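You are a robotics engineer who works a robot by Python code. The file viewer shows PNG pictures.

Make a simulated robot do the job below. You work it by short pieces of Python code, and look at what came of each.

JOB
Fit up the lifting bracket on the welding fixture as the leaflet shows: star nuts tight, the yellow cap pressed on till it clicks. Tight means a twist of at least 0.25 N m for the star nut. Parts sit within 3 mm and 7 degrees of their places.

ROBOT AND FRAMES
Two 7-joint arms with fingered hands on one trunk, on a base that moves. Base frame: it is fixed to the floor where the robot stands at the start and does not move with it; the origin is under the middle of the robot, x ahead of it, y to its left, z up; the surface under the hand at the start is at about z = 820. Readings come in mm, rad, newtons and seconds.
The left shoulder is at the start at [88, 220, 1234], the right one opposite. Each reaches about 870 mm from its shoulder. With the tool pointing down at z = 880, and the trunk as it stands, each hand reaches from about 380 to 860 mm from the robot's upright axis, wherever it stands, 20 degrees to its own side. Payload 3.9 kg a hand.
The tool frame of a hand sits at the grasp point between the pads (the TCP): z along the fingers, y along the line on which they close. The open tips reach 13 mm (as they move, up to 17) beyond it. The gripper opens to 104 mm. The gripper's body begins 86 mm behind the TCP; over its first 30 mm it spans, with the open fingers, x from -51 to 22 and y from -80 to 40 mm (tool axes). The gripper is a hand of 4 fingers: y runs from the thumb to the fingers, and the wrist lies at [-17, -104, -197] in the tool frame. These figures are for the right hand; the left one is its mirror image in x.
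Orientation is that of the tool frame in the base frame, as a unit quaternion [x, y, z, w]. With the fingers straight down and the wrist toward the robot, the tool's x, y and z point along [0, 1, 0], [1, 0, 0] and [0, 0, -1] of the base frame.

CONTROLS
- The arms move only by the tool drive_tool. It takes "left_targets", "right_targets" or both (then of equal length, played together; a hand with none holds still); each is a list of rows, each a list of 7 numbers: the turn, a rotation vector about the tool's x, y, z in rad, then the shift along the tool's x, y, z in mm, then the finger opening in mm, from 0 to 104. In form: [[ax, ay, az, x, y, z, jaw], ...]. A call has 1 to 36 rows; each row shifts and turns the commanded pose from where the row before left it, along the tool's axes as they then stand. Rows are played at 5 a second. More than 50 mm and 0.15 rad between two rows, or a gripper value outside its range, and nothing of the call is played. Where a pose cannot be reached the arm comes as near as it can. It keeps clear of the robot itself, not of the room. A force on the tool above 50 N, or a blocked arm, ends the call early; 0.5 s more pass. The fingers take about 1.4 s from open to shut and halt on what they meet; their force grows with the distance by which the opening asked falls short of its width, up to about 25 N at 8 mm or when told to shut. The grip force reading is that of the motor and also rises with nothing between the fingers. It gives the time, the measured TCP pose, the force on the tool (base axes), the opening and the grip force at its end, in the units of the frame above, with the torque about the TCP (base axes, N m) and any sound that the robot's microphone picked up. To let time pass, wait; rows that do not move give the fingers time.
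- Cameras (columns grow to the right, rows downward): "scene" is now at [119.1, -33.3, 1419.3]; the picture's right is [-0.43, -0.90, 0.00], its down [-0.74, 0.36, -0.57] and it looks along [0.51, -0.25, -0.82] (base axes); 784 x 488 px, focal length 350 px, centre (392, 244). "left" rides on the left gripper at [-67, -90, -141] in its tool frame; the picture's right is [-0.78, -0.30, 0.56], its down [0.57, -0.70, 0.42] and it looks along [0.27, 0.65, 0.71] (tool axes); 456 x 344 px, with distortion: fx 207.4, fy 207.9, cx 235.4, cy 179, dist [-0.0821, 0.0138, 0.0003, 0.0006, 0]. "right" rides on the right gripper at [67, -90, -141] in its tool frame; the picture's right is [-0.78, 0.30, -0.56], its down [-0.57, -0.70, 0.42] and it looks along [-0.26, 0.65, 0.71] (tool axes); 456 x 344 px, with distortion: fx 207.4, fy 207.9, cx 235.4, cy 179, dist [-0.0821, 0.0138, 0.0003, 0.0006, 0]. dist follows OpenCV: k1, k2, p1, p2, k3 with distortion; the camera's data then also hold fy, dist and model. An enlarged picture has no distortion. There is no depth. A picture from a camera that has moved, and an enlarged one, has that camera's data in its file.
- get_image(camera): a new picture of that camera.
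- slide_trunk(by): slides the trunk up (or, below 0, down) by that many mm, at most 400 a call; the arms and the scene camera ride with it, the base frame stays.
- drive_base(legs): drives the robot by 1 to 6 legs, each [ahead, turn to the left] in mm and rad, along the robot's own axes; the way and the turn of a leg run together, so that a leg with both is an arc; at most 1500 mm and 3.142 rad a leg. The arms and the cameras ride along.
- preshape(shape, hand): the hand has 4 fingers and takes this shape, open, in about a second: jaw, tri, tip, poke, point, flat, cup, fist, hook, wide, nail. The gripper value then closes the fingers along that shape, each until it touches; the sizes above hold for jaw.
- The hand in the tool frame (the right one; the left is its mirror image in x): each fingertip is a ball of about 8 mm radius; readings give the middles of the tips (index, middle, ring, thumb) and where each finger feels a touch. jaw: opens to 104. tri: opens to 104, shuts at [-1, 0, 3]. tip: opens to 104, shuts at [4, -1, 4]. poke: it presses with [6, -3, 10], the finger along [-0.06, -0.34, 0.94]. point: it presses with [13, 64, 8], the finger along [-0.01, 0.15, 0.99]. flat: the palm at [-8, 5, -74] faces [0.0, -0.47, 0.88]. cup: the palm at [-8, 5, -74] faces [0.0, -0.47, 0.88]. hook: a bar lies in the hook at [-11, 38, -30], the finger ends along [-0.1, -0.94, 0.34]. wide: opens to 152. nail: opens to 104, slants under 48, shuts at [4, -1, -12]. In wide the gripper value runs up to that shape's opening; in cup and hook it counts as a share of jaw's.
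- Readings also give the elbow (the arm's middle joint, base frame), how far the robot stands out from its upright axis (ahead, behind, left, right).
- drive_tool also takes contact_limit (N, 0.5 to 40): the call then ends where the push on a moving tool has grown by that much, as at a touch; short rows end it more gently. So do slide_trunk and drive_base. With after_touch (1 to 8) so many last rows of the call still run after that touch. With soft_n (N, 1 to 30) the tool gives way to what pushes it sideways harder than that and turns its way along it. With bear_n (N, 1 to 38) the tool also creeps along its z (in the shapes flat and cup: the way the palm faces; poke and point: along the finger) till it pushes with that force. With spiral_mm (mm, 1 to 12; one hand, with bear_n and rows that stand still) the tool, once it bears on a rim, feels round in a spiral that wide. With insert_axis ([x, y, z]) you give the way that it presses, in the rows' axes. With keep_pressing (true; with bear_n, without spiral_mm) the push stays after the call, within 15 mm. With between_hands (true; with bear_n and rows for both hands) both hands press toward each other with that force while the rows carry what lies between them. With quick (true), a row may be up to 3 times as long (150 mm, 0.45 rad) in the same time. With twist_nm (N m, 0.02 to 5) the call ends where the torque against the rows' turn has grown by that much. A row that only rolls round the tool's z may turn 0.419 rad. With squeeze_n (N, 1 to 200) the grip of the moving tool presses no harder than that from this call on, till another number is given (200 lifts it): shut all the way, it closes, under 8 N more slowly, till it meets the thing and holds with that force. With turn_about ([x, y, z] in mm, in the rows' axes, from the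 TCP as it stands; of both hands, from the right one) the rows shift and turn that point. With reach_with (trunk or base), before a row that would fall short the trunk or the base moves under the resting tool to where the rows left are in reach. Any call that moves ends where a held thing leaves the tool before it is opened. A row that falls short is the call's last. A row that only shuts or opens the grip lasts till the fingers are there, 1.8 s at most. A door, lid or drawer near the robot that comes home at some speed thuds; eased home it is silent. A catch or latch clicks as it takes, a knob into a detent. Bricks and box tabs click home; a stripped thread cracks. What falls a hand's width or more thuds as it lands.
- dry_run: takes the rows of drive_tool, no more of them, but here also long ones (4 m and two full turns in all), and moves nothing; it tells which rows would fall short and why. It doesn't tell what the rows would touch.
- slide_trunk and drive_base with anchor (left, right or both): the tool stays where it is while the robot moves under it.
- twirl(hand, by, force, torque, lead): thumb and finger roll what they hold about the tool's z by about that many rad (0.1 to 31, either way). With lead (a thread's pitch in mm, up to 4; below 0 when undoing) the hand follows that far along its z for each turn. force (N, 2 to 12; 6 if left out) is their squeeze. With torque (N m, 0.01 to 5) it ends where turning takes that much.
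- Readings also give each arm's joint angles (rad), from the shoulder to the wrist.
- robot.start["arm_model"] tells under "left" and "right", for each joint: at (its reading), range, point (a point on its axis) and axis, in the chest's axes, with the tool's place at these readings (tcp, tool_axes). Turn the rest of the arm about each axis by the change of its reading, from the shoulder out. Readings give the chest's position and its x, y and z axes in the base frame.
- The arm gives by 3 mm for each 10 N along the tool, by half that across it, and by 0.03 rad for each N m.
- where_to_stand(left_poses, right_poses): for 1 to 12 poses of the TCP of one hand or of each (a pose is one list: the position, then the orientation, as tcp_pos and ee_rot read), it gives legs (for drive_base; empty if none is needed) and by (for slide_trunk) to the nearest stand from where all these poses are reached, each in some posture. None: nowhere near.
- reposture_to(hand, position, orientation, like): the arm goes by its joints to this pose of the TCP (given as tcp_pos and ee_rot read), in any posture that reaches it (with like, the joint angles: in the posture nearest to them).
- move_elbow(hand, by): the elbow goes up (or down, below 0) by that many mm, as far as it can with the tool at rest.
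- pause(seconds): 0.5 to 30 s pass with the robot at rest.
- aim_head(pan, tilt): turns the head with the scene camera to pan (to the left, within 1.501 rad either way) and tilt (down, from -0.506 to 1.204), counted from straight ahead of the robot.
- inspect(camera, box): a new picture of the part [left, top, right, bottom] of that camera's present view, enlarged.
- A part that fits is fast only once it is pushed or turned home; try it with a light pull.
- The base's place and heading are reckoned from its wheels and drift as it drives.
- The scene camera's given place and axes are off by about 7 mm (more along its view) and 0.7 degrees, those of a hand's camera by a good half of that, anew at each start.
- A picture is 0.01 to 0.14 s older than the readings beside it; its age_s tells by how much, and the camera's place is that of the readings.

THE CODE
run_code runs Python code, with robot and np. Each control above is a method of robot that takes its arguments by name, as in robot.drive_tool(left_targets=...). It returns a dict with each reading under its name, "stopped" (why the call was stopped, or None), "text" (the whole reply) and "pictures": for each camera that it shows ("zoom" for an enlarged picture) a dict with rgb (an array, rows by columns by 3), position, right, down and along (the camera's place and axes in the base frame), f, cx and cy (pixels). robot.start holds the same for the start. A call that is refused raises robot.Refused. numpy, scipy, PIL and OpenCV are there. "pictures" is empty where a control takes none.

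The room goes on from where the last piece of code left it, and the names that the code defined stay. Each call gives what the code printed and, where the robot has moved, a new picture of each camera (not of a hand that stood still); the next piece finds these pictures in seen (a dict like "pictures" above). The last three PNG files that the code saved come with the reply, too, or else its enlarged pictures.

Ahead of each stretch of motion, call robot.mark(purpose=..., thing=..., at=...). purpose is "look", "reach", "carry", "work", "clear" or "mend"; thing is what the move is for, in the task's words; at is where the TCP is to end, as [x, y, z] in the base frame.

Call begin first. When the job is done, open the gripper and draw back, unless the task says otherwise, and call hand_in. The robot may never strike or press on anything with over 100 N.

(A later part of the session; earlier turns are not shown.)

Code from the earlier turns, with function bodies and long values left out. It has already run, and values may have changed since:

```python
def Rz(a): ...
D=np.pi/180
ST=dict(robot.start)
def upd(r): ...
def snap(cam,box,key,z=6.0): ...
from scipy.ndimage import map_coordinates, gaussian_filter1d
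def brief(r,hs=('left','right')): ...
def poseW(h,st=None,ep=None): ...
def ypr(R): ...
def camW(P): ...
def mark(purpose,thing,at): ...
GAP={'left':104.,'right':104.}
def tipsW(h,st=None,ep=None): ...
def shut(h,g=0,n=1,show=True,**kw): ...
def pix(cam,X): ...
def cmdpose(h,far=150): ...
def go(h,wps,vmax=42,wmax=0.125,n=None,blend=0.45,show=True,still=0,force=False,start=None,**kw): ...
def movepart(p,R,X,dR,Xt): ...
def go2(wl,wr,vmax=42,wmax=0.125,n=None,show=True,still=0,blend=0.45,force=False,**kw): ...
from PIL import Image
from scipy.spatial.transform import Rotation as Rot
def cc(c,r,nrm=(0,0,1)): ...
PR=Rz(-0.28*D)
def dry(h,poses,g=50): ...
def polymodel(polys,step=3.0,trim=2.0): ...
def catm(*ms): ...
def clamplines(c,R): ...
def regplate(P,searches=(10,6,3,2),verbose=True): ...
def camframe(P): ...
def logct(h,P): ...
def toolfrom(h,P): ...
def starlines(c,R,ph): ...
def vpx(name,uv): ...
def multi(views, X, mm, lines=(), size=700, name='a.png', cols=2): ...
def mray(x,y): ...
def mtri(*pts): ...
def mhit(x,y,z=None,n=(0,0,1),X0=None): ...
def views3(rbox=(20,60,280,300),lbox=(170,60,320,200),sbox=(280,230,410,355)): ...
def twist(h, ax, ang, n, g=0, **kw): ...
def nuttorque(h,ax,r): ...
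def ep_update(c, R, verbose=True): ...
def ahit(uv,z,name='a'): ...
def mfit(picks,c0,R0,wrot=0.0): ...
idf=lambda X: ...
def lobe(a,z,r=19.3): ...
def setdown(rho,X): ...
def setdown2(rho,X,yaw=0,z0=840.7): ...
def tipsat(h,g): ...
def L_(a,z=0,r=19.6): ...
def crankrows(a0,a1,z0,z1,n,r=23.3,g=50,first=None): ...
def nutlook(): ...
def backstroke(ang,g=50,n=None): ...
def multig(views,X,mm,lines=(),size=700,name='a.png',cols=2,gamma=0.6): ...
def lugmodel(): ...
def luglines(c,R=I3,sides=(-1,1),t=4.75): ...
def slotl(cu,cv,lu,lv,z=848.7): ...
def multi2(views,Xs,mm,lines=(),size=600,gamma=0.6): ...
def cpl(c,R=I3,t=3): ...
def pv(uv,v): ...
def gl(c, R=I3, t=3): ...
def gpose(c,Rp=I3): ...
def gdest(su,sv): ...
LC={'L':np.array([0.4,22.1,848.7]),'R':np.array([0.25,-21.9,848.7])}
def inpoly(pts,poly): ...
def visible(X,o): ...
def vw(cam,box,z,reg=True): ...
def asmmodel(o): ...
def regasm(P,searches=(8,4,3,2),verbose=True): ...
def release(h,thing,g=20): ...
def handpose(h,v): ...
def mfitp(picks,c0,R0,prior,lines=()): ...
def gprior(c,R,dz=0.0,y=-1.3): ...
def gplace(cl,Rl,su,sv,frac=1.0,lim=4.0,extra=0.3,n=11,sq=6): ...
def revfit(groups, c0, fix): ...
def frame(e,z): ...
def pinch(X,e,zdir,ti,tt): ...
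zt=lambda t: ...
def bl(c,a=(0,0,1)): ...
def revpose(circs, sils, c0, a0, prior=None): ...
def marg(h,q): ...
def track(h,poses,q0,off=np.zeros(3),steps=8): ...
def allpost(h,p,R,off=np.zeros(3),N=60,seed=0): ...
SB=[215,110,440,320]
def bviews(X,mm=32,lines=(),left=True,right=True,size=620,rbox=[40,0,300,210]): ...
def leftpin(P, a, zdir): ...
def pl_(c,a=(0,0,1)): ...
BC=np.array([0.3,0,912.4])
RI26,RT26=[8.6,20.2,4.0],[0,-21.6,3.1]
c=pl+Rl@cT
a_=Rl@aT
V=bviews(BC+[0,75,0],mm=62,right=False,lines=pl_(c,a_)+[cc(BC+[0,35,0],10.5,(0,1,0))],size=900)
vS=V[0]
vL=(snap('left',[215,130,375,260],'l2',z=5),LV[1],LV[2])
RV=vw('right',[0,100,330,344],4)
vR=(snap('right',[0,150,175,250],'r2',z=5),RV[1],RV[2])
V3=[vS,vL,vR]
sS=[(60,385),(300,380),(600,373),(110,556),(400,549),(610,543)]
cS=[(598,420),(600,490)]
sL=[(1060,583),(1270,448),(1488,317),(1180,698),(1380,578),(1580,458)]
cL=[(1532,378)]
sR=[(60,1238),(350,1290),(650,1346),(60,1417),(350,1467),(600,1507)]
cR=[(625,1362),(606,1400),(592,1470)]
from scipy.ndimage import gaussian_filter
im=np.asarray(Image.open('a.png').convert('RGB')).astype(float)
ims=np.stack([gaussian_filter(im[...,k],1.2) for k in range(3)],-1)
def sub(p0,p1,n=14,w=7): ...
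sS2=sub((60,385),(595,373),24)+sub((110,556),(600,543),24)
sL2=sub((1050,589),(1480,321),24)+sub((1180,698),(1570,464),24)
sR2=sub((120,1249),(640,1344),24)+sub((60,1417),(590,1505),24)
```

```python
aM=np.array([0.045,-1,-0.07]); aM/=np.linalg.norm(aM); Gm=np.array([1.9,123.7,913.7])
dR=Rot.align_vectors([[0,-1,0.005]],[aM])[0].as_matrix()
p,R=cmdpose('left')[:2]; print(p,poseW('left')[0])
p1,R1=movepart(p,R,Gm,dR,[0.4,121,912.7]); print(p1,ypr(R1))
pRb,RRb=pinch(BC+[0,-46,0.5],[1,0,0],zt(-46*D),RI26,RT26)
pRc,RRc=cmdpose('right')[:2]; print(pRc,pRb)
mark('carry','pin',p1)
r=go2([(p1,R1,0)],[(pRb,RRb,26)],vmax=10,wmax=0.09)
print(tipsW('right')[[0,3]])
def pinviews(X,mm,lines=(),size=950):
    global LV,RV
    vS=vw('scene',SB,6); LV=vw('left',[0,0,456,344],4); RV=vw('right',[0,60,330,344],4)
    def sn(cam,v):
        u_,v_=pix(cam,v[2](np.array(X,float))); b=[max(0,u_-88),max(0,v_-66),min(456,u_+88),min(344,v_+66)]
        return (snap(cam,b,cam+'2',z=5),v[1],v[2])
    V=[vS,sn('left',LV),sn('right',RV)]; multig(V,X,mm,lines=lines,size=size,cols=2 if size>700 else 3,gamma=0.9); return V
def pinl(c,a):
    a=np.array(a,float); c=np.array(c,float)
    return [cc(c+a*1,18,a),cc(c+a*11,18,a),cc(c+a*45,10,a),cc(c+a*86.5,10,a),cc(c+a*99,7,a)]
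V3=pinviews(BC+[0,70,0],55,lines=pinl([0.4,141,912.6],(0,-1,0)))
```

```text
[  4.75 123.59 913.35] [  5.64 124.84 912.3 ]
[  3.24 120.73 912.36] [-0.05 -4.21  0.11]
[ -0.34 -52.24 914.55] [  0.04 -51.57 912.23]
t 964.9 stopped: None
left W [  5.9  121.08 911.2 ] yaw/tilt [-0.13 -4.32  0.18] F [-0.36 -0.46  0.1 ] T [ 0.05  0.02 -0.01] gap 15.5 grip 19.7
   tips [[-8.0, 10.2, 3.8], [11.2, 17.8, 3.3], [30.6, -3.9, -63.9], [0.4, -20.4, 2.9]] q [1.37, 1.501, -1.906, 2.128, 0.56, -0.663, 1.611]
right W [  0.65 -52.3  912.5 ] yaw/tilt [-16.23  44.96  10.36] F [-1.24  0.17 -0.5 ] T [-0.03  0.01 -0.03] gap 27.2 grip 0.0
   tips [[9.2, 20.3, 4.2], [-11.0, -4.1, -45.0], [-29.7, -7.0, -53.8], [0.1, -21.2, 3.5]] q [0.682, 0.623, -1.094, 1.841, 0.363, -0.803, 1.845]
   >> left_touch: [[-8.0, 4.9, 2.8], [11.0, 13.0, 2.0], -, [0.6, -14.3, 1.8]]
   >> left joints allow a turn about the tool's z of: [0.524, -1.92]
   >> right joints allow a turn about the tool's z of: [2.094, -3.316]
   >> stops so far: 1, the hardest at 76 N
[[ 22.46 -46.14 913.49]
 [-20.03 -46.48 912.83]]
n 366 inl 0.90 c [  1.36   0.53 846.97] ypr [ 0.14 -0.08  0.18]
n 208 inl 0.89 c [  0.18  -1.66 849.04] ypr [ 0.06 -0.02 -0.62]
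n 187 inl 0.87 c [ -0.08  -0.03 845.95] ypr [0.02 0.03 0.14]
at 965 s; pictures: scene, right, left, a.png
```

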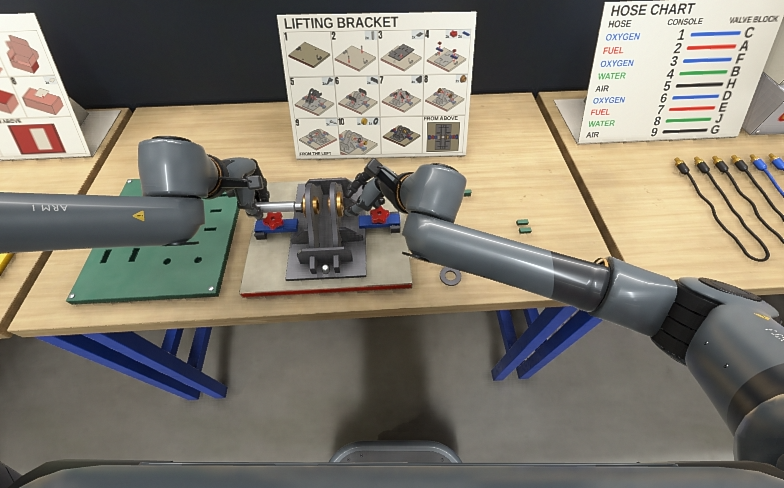

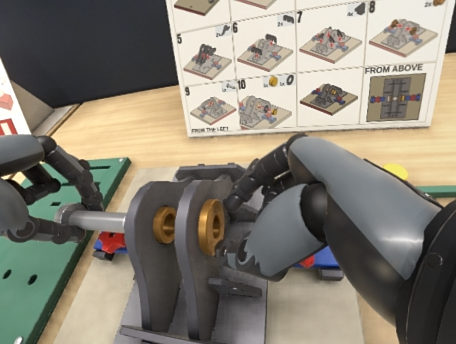

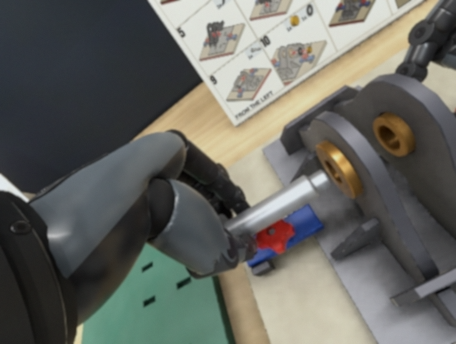

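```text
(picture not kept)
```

```python
multig(V3,BC+[0,70,0],55,lines=[],size=950,cols=2,gamma=0.9)
im=np.asarray(Image.open('a.png').convert('RGB')).astype(float); ims=np.stack([gaussian_filter(im[...,k],1.2) for k in range(3)],-1)
sS2=sub((30,402),(585,383),24)+sub((100,573),(590,555),24)
sL2=sub((1030,606),(1488,338),24)+sub((1175,720),(1580,487),24)
sR2=sub((90,1330),(530,1344),24)+sub((160,1501),(500,1521),24)
c=np.array([0.4,141,912.6]); a_=np.array([0,-1.,0])
for nm,s_ in (('S',sS2),('L',sL2),('R',sR2),('all',sS2+sL2+sR2)):
  for r_ in (10,):
    cf,af=revpose([],[(r_,s_)],c,a_,prior=lambda c_,a2:[c_[1]-141]); print('   ',nm,r_,'at grip',cf+20*af,'shoulder',cf+86.5*af)
multig(V3,BC+[0,45,0],27,lines=bl(BC+[0,35.5,0],(0,-1,0))[:2]+[cc(BC+[0,35.5,0],11.3,(0,1,0))]+pinl(c,a_)[3:],size=640,cols=3,gamma=0.9,name='b.png')
```

```text
24 19 0.34 [-0.   -1.21]
23 18 0.42 [-0.    0.89]
24 15 0.25 [-0.01  2.7 ]
17 15 0.17 [0.01 0.78]
24 23 0.23 [ 0.   -2.44]
23 23 0.15 [0.   0.07]
c [ -5.1 141.  920. ] a [ 0.08 -0.99 -0.11] rms 0.04 max 0.07
    S 10 at grip [ -3.43 121.18 917.84] shoulder [  2.01  55.29 910.68]
c [  0.4 141.  914.6] a [-0.02 -1.    0.01] rms 0.02 max 0.05
    L 10 at grip [ -0.06 121.01 914.71] shoulder [ -1.56  54.52 915.15]
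c [  0.1 141.  913.9] a [-0.02 -1.    0.  ] rms 0.02 max 0.05
    R 10 at grip [ -0.2  121.   913.97] shoulder [ -1.24  54.51 914.14]
c [  0.2 141.  914. ] a [-0.02 -1.    0.01] rms 0.13 max 0.39
    all 10 at grip [ -0.15 121.   914.16] shoulder [ -1.35  54.52 914.59]
at 965 s; pictures: a.png, b.png
```

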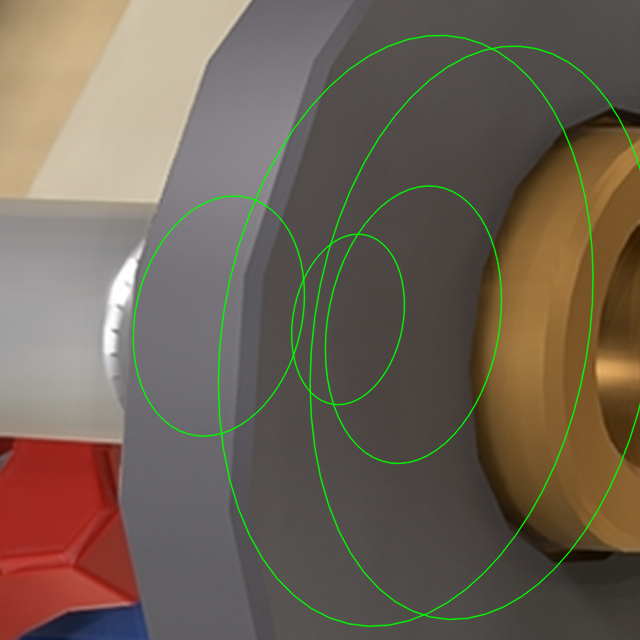

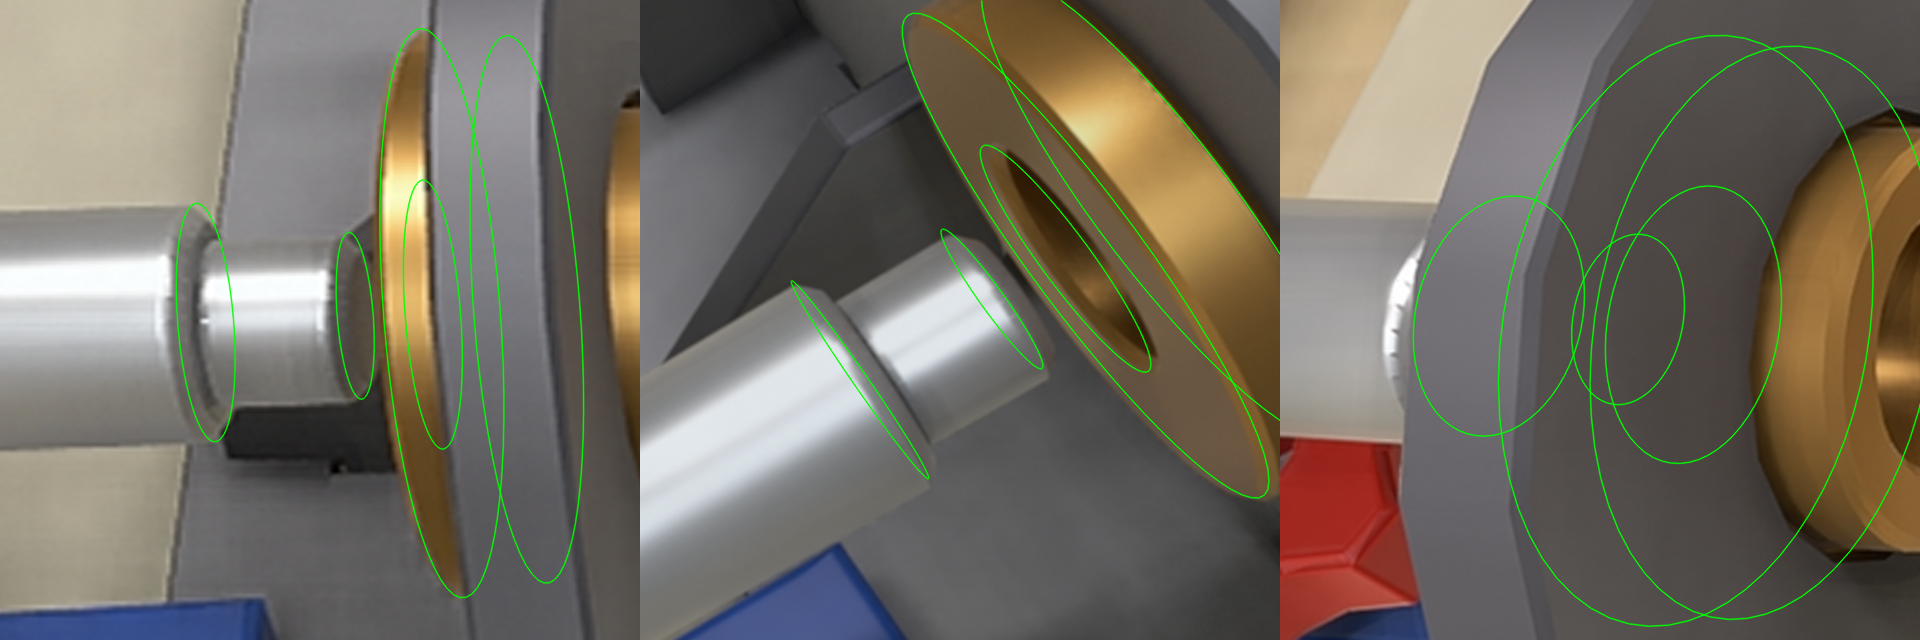

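```python
aM=np.array([-0.02,-1,0.007]); aM/=np.linalg.norm(aM); Gm=np.array([-0.15,121,914.2])
dR=Rot.align_vectors([[0,-1,0.003]],[aM])[0].as_matrix()
p,R=cmdpose('left')[:2]
p1,R1=movepart(p,R,Gm,dR,[0.5,117,912.6]); print(p1,ypr(R1))
mark('carry','pin',p1+[0,-60,0])
r=go('left',[(p1,R1,0)],n=2,show=False)
r=go('left',[(p1+[0,-26,0],R1,0)],n=12,contact_limit=2.0,still=2)
L=luglines(LC['L'],PR,(-1,1),t=5)
V3=pinviews(BC+[0,30,0],55,lines=pinl([0.4,111,912.5],(0,-1,0))+list(L),size=640)
```

```text
[  4.19 116.53 910.9 ] [ 1.18 -4.01 -0.  ]
t 968.7 stopped: None
left W [  3.12  91.2  910.6 ] yaw/tilt [ 1.11 -4.04  0.03] F [ 0.19 -0.78  0.  ] T [ 0.06  0.   -0.03] gap 15.6 grip 19.9
   tips [[-8.0, 10.2, 3.8], [11.2, 17.8, 3.3], [30.6, -3.9, -63.9], [-0.3, -20.0, 3.4]] q [1.361, 1.426, -1.874, 2.135, 0.548, -0.75, 1.681]
   >> left_mean force: [-0.12, 0.16, 0.13]
   >> left_touch: [[-8.3, 4.6, 3.6], [11.4, 13.2, 2.1], -, [-0.7, -13.5, 1.2]]
   >> right_mean force: [0.13, 0.07, 0.29]
   >> left joints allow a turn about the tool's z of: [6.283, -1.92]
   >> stops so far: 1, the hardest at 76 N
n 357 inl 0.90 c [  1.24   0.36 847.06] ypr [ 0.14 -0.1   0.2 ]
n 184 inl 0.92 c [  0.88  -0.17 847.49] ypr [ 0.08  0.01 -0.23]
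n 153 inl 0.90 c [  0.47  -0.16 846.32] ypr [ 0.06  0.   -0.03]
at 969 s; pictures: scene, left, a.png
```

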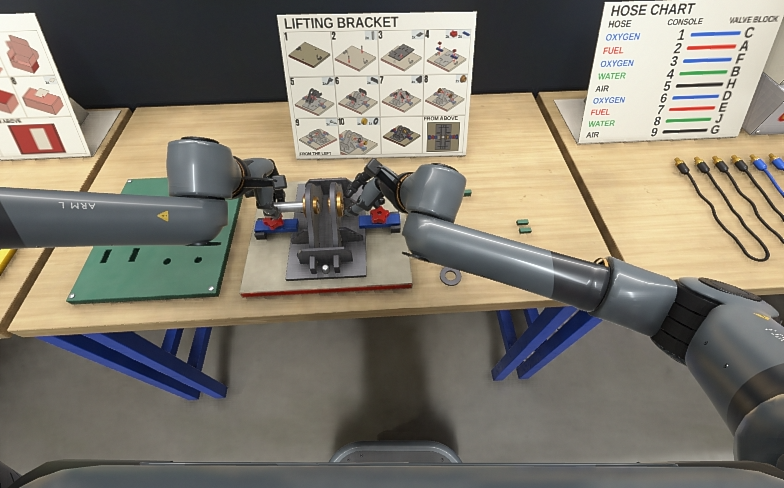

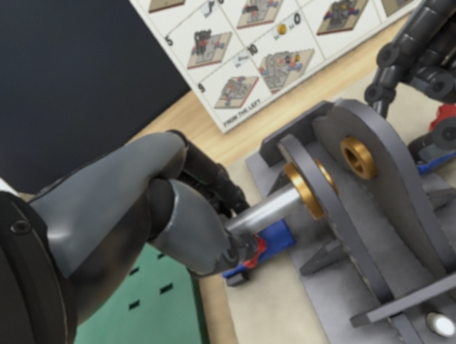

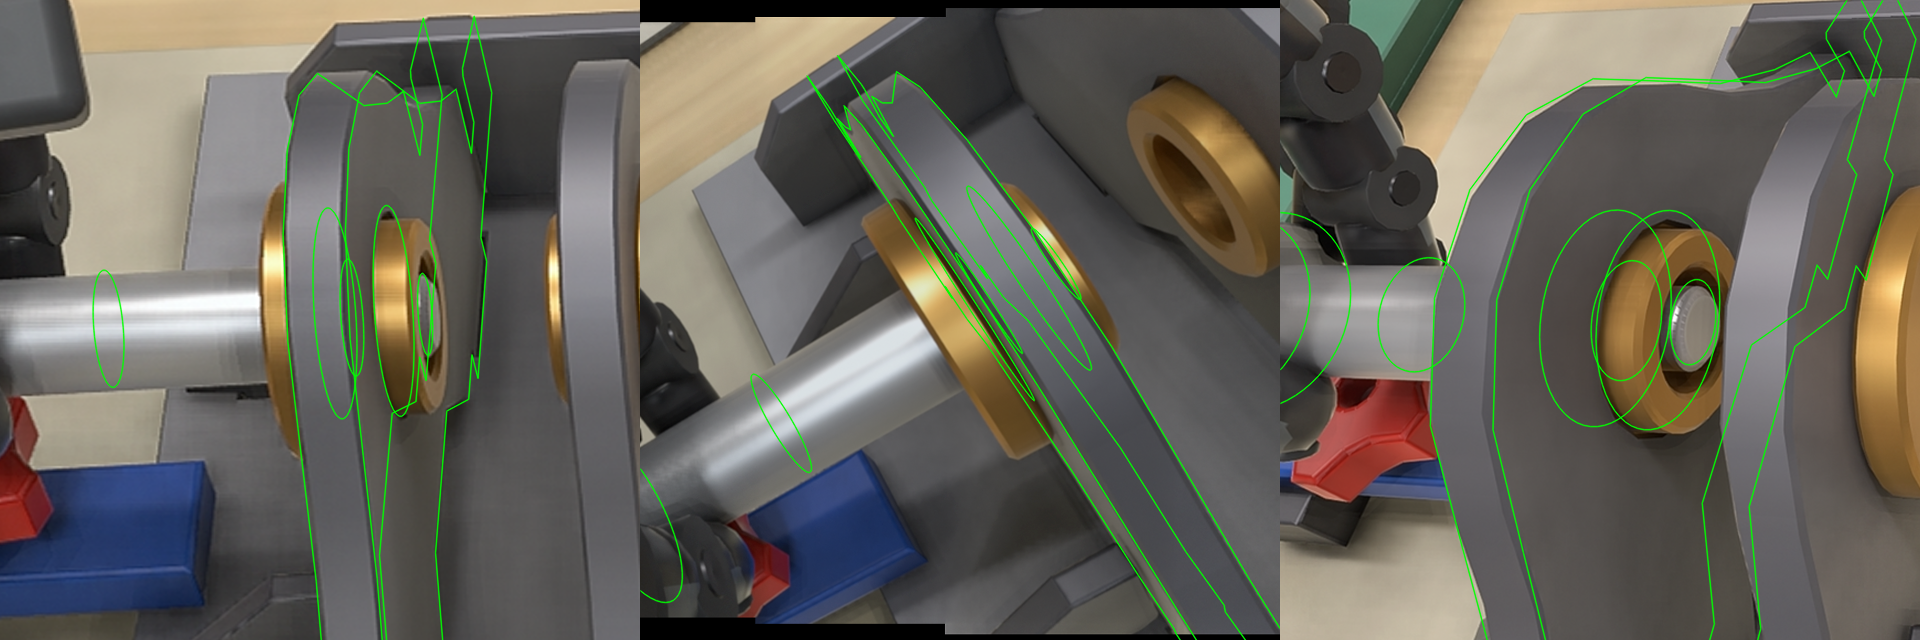

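```python
p,R=cmdpose('left')[:2]; pr,Rr=cmdpose('right')[:2]; print(p)
r=go2([(p+[0.2,-36,0.2],R,0)],[(pr+[-0.5,2,0],Rr,26)],n=16,contact_limit=2.0,still=2)
L=luglines(LC['L'],PR,(-1,1),t=5)+luglines(LC['R'],PR,(-1,1),t=5)
V3=pinviews(BC+[0,5,0],60,lines=pinl([0.4,75,912.5],(0,-1,0))+list(L)+bl(BC+[0,-35,0],(0,1,0))[:2],size=640)
```

```text
[  4.51  90.77 910.89]
t 972.5 stopped: None
left W [  4.69  55.28 909.9 ] yaw/tilt [ 1.11 -3.97  0.13] F [-0.36 -0.46  0.  ] T [ 0.05 -0.01  0.03] gap 15.6 grip 20.0
   tips [[-8.0, 10.2, 3.8], [11.2, 17.8, 3.3], [30.6, -3.9, -63.9], [-0.3, -20.0, 3.4]] q [1.382, 1.337, -1.869, 2.131, 0.552, -0.82, 1.738]
right W [ -0.08 -49.27 912.8 ] yaw/tilt [-16.23  44.96  10.36] F [ 0.85 -0.53 -0.4 ] T [ 0.03 -0.01 -0.01] gap 27.8 grip 0.1
   tips [[9.2, 20.8, 3.9], [-11.0, -4.1, -45.0], [-29.7, -7.0, -53.8], [0.1, -21.2, 3.5]] q [0.681, 0.614, -1.094, 1.841, 0.354, -0.81, 1.848]
   >> left_mean force: [0.07, 0.21, -0.27]
   >> left_touch: [[-7.9, 4.8, 3.1], [11.3, 13.4, 1.7], -, [-0.5, -13.6, 1.8]]
   >> right_mean force: [0.62, -0.57, 0.14]
   >> right_touch: [[12.9, 21.4, 12.7], -, -, [6.6, -23.2, 9.1]]
   >> left joints allow a turn about the tool's z of: [0.873, -1.92]
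   >> right joints allow a turn about the tool's z of: [2.094, -6.283]
   >> stops so far: 1, the hardest at 76 N
n 323 inl 0.91 c [  1.32   0.19 847.42] ypr [ 0.06 -0.33  0.18]
n 147 inl 0.90 c [  0.34  -0.62 847.83] ypr [ 0.08 -0.06 -0.07]
n 137 inl 0.88 c [  0.89  -0.99 848.53] ypr [ 0.04 -0.01 -1.38]
at 973 s; pictures: scene, right, left, a.png
```

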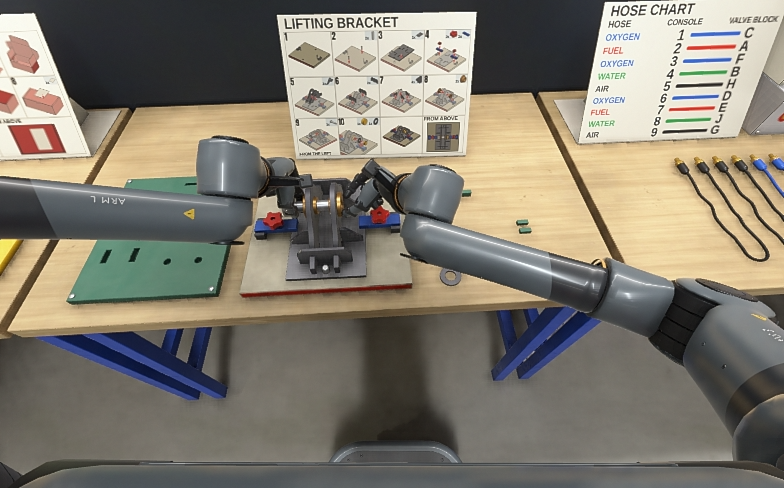

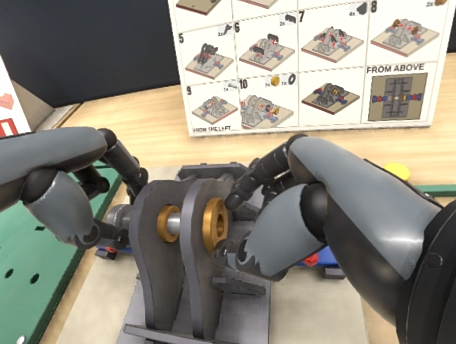

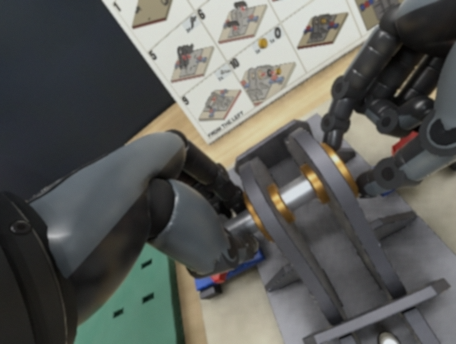

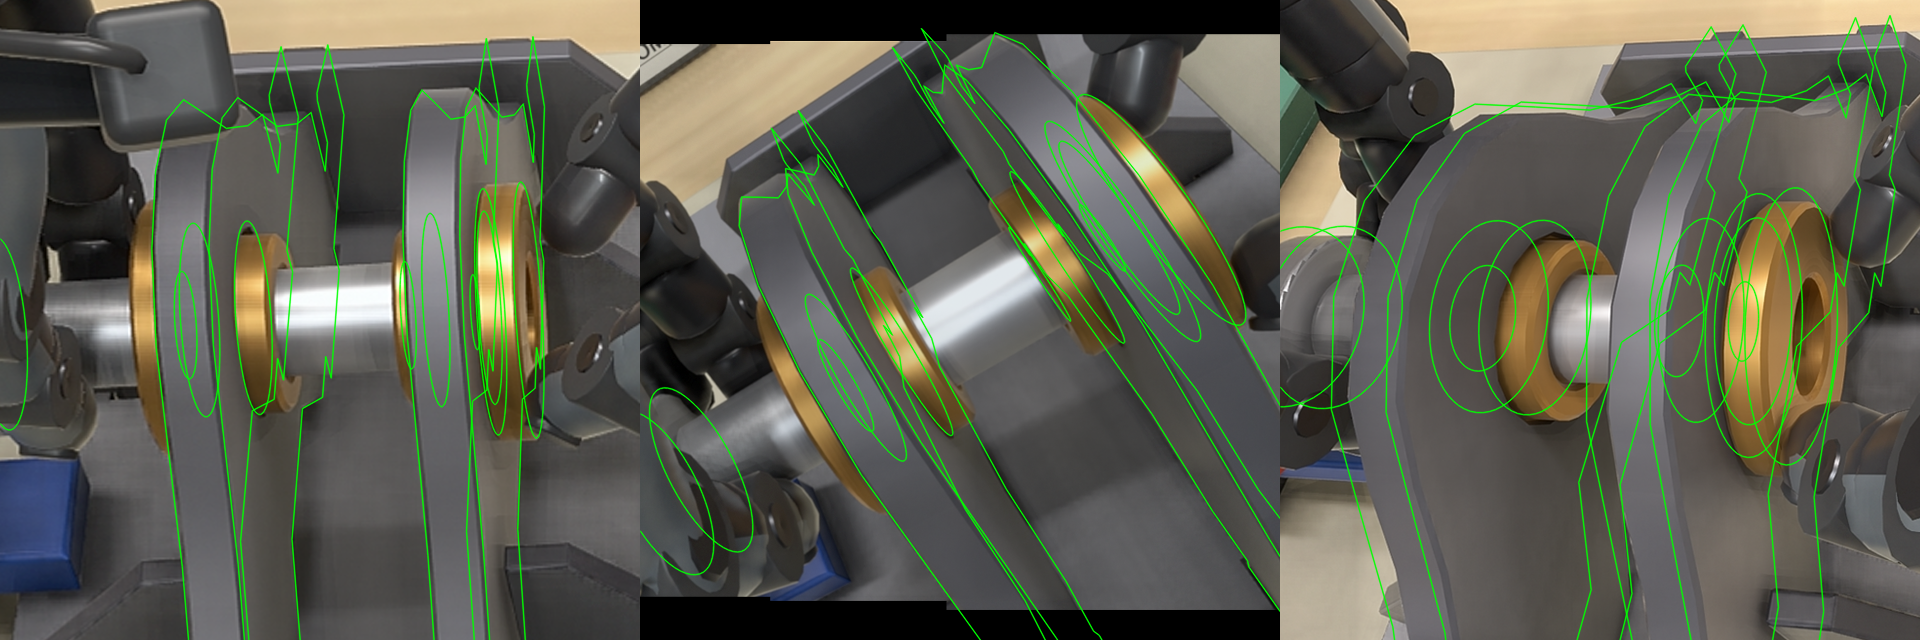

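```python
PKL=np.array([-6,-3,10.]); FKL=np.array([0.06,-0.34,0.94]); FKL/=np.linalg.norm(FKL)
def pokeL(X,down=14,rho=90,psi=0):
    f=Rz(psi*D)@np.array([0,-np.cos(down*D),-np.sin(down*D)])
    up=np.array([0,0,1.]); up=up-(up@f)*f; up/=np.linalg.norm(up); fw=np.cross(up,f)
    y=np.cos(rho*D)*fw-np.sin(rho*D)*up
    R=frame(y,f)@frame(np.array([0,1,0])-FKL[1]*FKL,FKL).T
    return np.array(X,float)-R@PKL,R
pl,Rl=poseW('left')
for rho in (90,75,60,45):
    pp,Rp=pokeL(BC+[0,47,0],14,rho)
    pts=np.array([[51,42,-30],[51,42,-80],[-24,42,-30],[11,42,-30],[51,-10,-45],[-93,-101,-156],[17,-104,-197]])
    o=track('left',[(pl,Rl),(pl+[0,50,20],Rl),(pp+[0,50,15],Rp),(pp,Rp)],ST['left_joint angles'])
    print(rho,ypr(Rp),Rp[:,1],o[-2][1:],o[-1]); print((pp+pts@Rp.T).round().tolist())
    print(dry('left',[(pl+[0,50,20],Rl),(pp+[0,50,15],Rp),(pp,Rp)],50)[:300])
```

```text
90 [93.03 -2.03 56.21] [ 0.    0.56 -0.83] (True, np.float64(0.3640657245295147), np.float64(0.7762866472923258)) (array([ 1.43,  1.37, -1.74,  1.95,  1.83, -0.81,  2.38]), True, np.float64(0.5606895572375346), np.float64(0.8072696581904196))
[[-59.0, 102.0, 895.0], [-62.0, 144.0, 923.0], [16.0, 106.0, 898.0], [-19.0, 104.0, 897.0], [-60.0, 86.0, 947.0], [77.0, 135.0, 1089.0], [-36.0, 161.0, 1111.0]]
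every row is in reach
75 [ 89.44 -16.58  56.52] [ 0.24  0.55 -0.8 ] (True, np.float64(0.3586695248736773), np.float64(0.6010470263620434)) (array([ 1.35,  1.46, -1.78,  2.1 ,  1.41, -0.58,  2.53]), True, np.float64(0.4101399666573675), np.float64(0.5764699054039861))
[[-49.0, 106.0, 881.0], [-57.0, 147.0, 908.0], [23.0, 105.0, 903.0], [-11.0, 105.0, 893.0], [-64.0, 90.0, 931.0], [35.0, 131.0, 1103.0], [-77.0, 165.0, 1096.0]]
every row is in reach
60 [ 85.5  -31.12  55.82] [ 0.47  0.53 -0.71] (True, np.float64(0.3553395680959972), np.float64(0.34153232820848367)) (array([ 1.1 ,  1.52, -1.69,  2.15,  0.78, -0.41,  2.81]), True, np.float64(0.18946535230970163), np.float64(0.34630593757807304))
[[-36.0, 108.0, 870.0], [-47.0, 151.0, 894.0], [28.0, 103.0, 909.0], [-2.0, 106.0, 891.0], [-64.0, 94.0, 914.0], [-9.0, 130.0, 1107.0], [-113.0, 171.0, 1072.0]]
every row is in reach
45 [ 80.44 -45.56  53.56] [ 0.67  0.49 -0.56] (True, np.float64(0.029999999999999805), np.float64(0.18922548195948413)) (array([ 0.53,  1.47, -1.2 ,  2.09,  0.22, -0.34,  2.97]), True, np.float64(0.029999999999999805), np.float64(0.20837878928420128))
[[-21.0, 110.0, 863.0], [-35.0, 153.0, 884.0], [31.0, 102.0, 917.0], [7.0, 106.0, 892.0], [-59.0, 98.0, 899.0], [-52.0, 132.0, 1099.0], [-142.0, 179.0, 1039.0]]
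every row is in reach
at 973 s; pictures: scene
```

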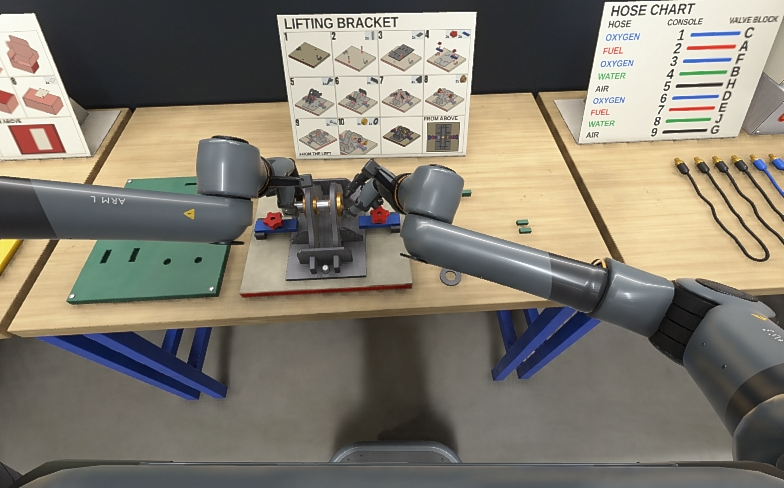

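```python
p,R=cmdpose('left')[:2]
r=go('left',[(p+[0,-2.5,0],R,0)],n=2,contact_limit=2.5,show=False); print(r['stopped'])
mark('clear','pin',p+[0,60,40])
r=shut('left',0,n=1,squeeze_n=4,show=False); assert not r['stopped']
r=shut('left',54,n=1,show=False); assert not r['stopped']
pp,Rp=pokeL(BC+[0,47,0],14,90)
p,R=cmdpose('left')[:2]
r=go('left',[(p+[0,8,38],R,54),(pp+[0,62,32],Rp,30)],vmax=25,wmax=0.14,show=False); assert not r['stopped']
r=upd(robot.preshape(shape='poke',hand='left')); GAP['left']=104; brief(r)
print(tipsW('left'))
L=luglines(LC['L'],PR,(-1,1),t=5)+luglines(LC['R'],PR,(-1,1),t=5)
V3=pinviews(BC+[0,35,0],75,lines=pinl([0.4,72.5,912.5],(0,-1,0))+list(L)+bl(BC+[0,-35,0],(0,1,0))[:2],size=640)
```

```text
None
t 981.7 stopped: None
left W [ -5.7 119.2 948.1] yaw/tilt [93.13 -1.99 56.24] F [ 0.33 -0.3  -0.1 ] T [ 0.   -0.01 -0.02] gap 0.0 grip 0.1
   tips [[-5.9, -5.3, 1.4], [11.4, -3.1, -43.3], [30.3, -6.9, -49.8], [-16.7, 0.5, -32.8]] q [1.408, 1.517, -1.672, 1.927, 1.946, -0.92, 2.189]
right W [ -2.27 -47.75 911.7 ] yaw/tilt [-16.36  44.97  10.42] F [-0.44  0.58 -0.7 ] T [ 0.   -0.04 -0.01] gap 25.4 grip 0.3
   tips [[9.9, 18.8, 3.9], [-11.3, -3.9, -48.0], [-29.9, -6.8, -55.2], [0.1, -20.2, 3.5]] q [0.681, 0.614, -1.094, 1.841, 0.353, -0.81, 1.848]
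   >> right_touch: [[13.1, 19.9, 13.7], -, -, [4.2, -23.1, 13.0]]
   >> stops so far: 1, the hardest at 76 N
[[  0.29 115.41 951.93]
 [-19.87 152.75 974.33]
 [-39.15 155.   980.44]
 [  8.84 147.59 966.48]]
n 331 inl 0.89 c [  0.68   0.16 848.41] ypr [ 0.1  -0.14 -0.55]
n 213 inl 0.97 c [  1.57  -0.93 847.32] ypr [ 0.    0.09 -0.08]
n 166 inl 0.86 c [  0.3   -0.63 848.66] ypr [ 0.02  0.04 -0.48]
at 982 s; pictures: scene, left, a.png
```

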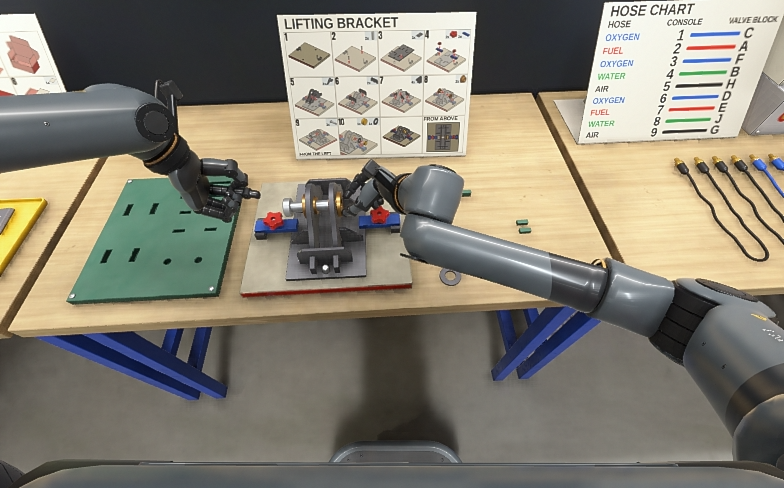

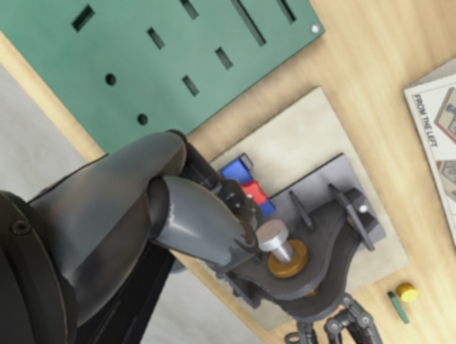

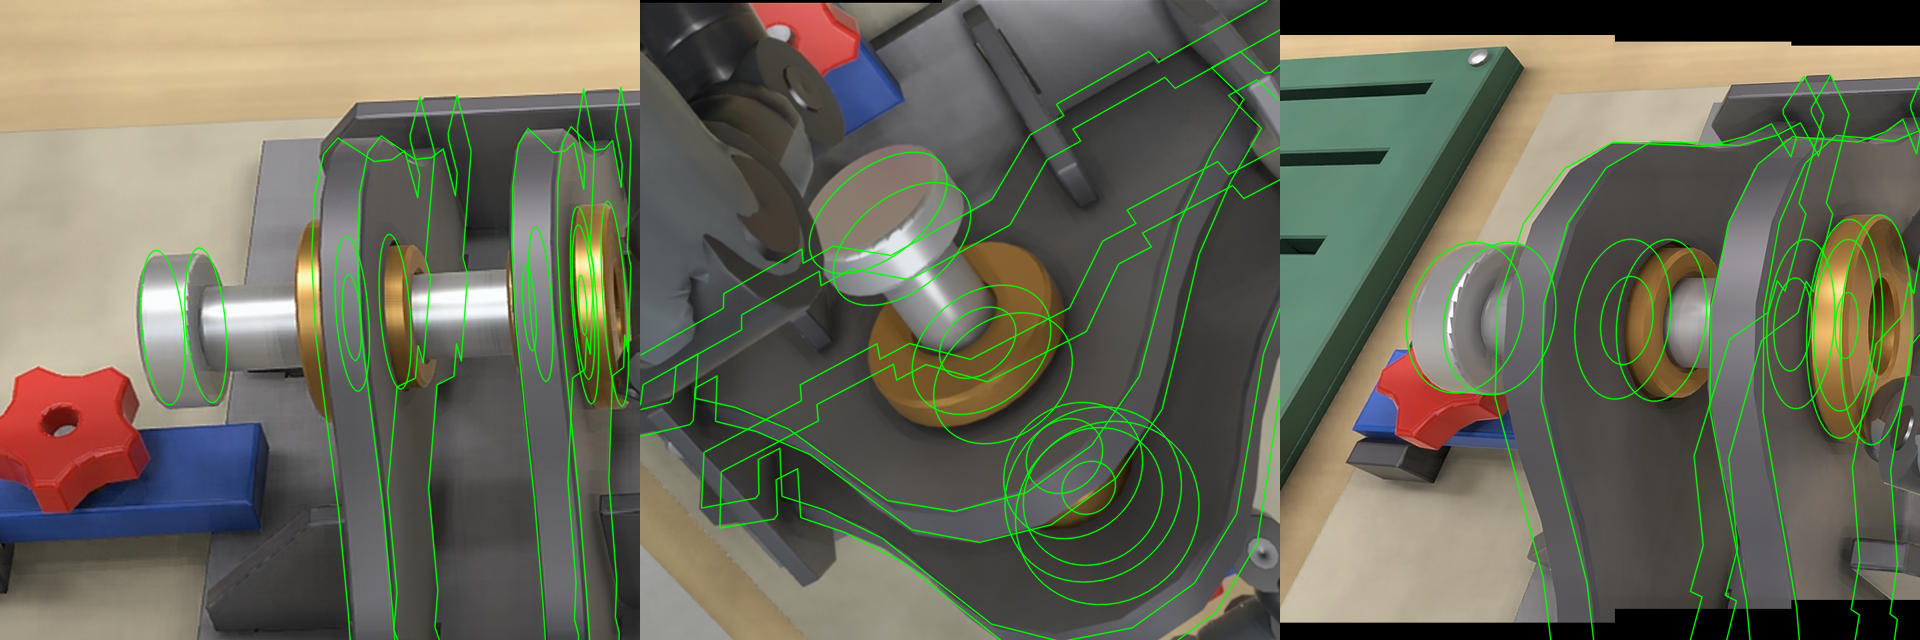

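```python
PKL=np.array([-5.9,-5.3,1.4])
pp,Rp=pokeL(BC+[0,86,0],17,90)
pr,Rr=cmdpose('right')[:2]; print(pr,cmdpose('left')[0])
mark('work','pin',pp+[0,-31,0])
r=go2([(pp+[0,6,8],Rp,104),(pp,Rp,104)],[(pr+[1,-1.5,0.5],Rr,27)],vmax=14,show=False); assert not r['stopped']
print(tipsW('left')[0],tipsW('right')[[0,3]])
r=go('left',[(pp+[0,-31,0],Rp,104)],n=12,contact_limit=5,still=2)
print(tipsW('left')[0],ST['right_force'],ST['right_touch'])
V3=pinviews(BC+[0,0,0],75,lines=pinl([0.4,47,912.5],(0,-1,0))+list(L)+bl(BC+[0,-35,0],(0,1,0))[:2],size=640)
```

```text
[ -0.38 -49.59 912.14] [ -6.02 118.43 947.26]
[ -0.83  87.15 917.52] [[ 21.3  -45.25 912.7 ]
 [-20.84 -45.3  912.89]]
t 985.8 stopped: stopped in row 6 (left hand): the force on the tool changed by as much as was asked; the commanded pose now lies on the row's line, as far along as the tool got
left W [ -6.4   82.51 910.2 ] yaw/tilt [92.77 -2.17 53.09] F [0.22 0.83 0.2 ] T [0.02 0.01 0.  ] gap 0.0 grip 0.1
   tips [[-5.8, -8.3, -1.0], [10.8, -3.0, -45.5], [29.5, -7.3, -54.3], [-17.6, -1.1, -34.0]] q [1.412, 1.396, -1.744, 1.939, 1.796, -0.845, 2.356]
   >> left_touch: [[-6.1, -12.4, 4.3], -, -, -]
   >> right_touch: [-, -, -, [5.5, -24.1, 9.4]]
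   >> left joints allow a turn about the tool's z of: [6.283, -1.571]
   >> stops so far: 1, the hardest at 76 N
   >> stopped in row 6 (left hand): the force on the tool changed by as much as was asked; the commanded pose now lies on the row's line, as far along as the tool got
[ -0.69  78.6  917.65] [0.3, -0.8, 0.4] [None, None, None, [5.5, -24.1, 9.4]]
n 336 inl 0.90 c [  1.5    0.36 846.59] ypr [ 0.15 -0.03  0.48]
n 221 inl 0.87 c [  0.71  -0.83 848.81] ypr [ 0.07 -0.08 -0.92]
n 148 inl 0.91 c [ -0.11  -0.04 846.9 ] ypr [ 0.05 -0.03 -0.02]
at 986 s; pictures: scene, right, left, a.png
```

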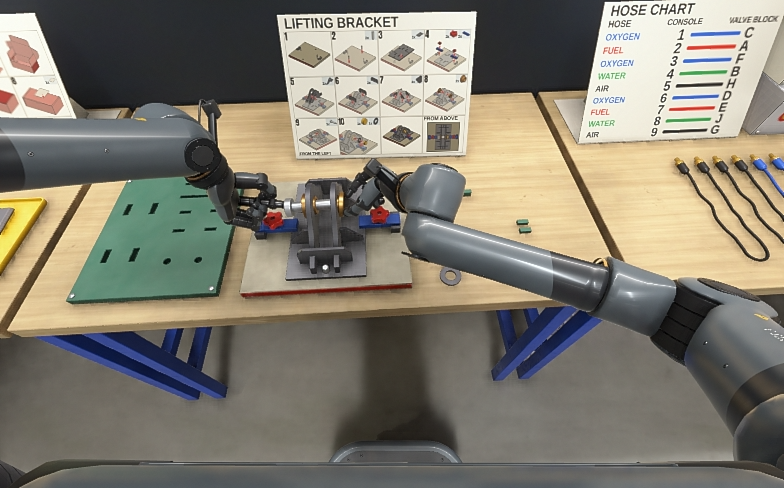

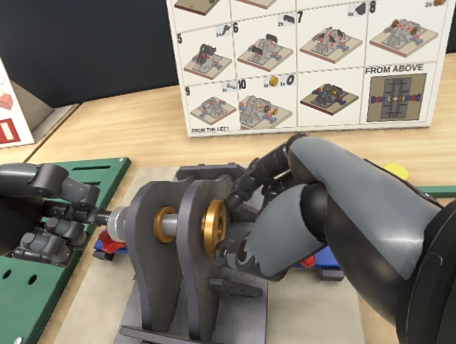

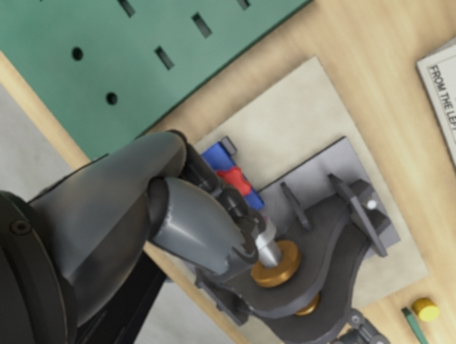

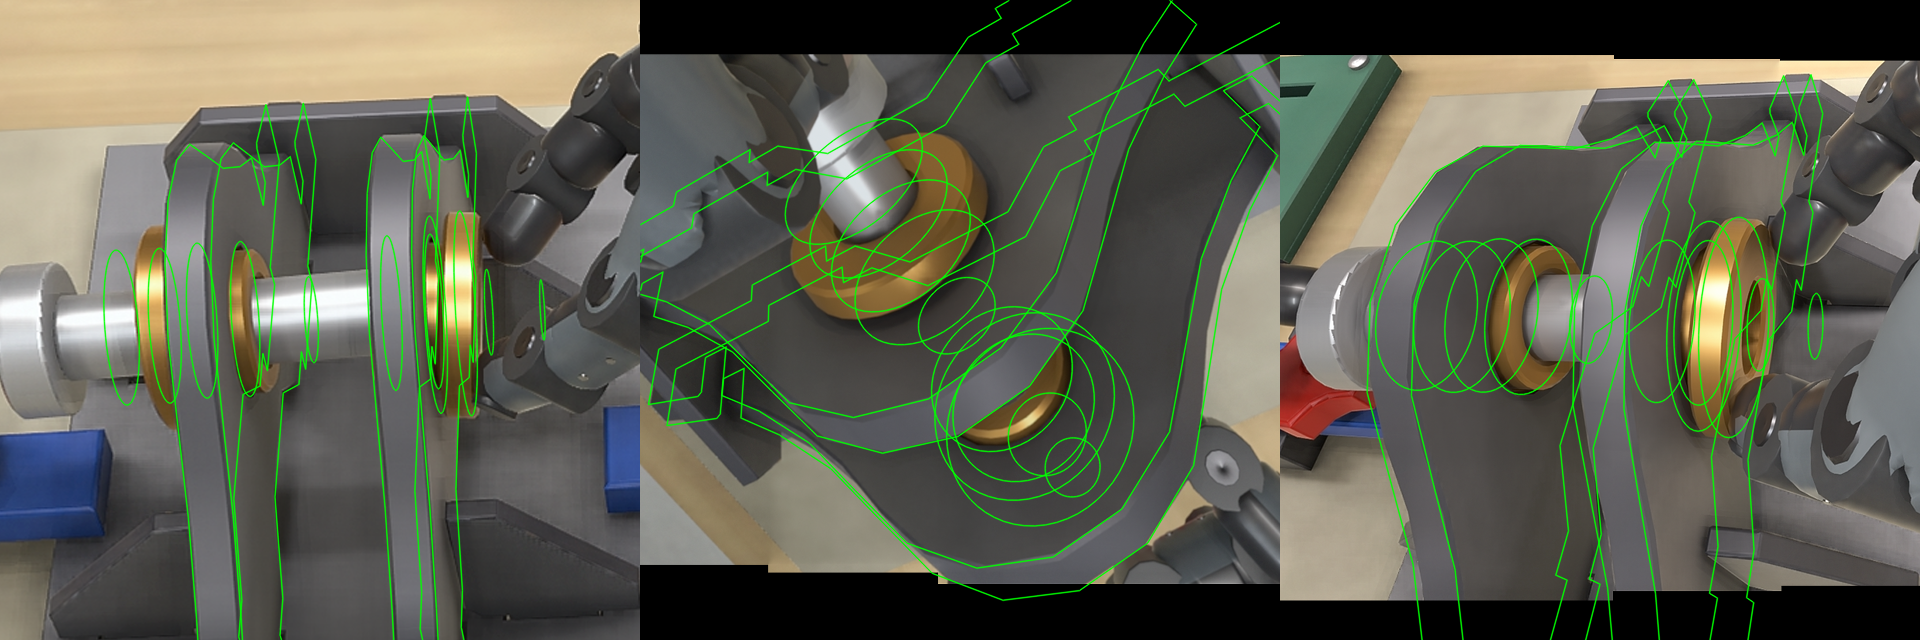

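```python
B_=bl(BC+[0,-35,0],(0,1,0))[:2]+bl(BC+[0,35,0],(0,-1,0))[:2]
multig([V3[0]],BC+[0,18,0],72,lines=pinl([0.4,70,912.5],(0,-1,0))[:4]+B_,size=1400,cols=1,gamma=0.7,name='b.png')
multig(V3[1:],BC+[0,10,0],70,lines=[],size=950,cols=2,gamma=0.7)
```

```text
at 986 s; pictures: b.png, a.png
```

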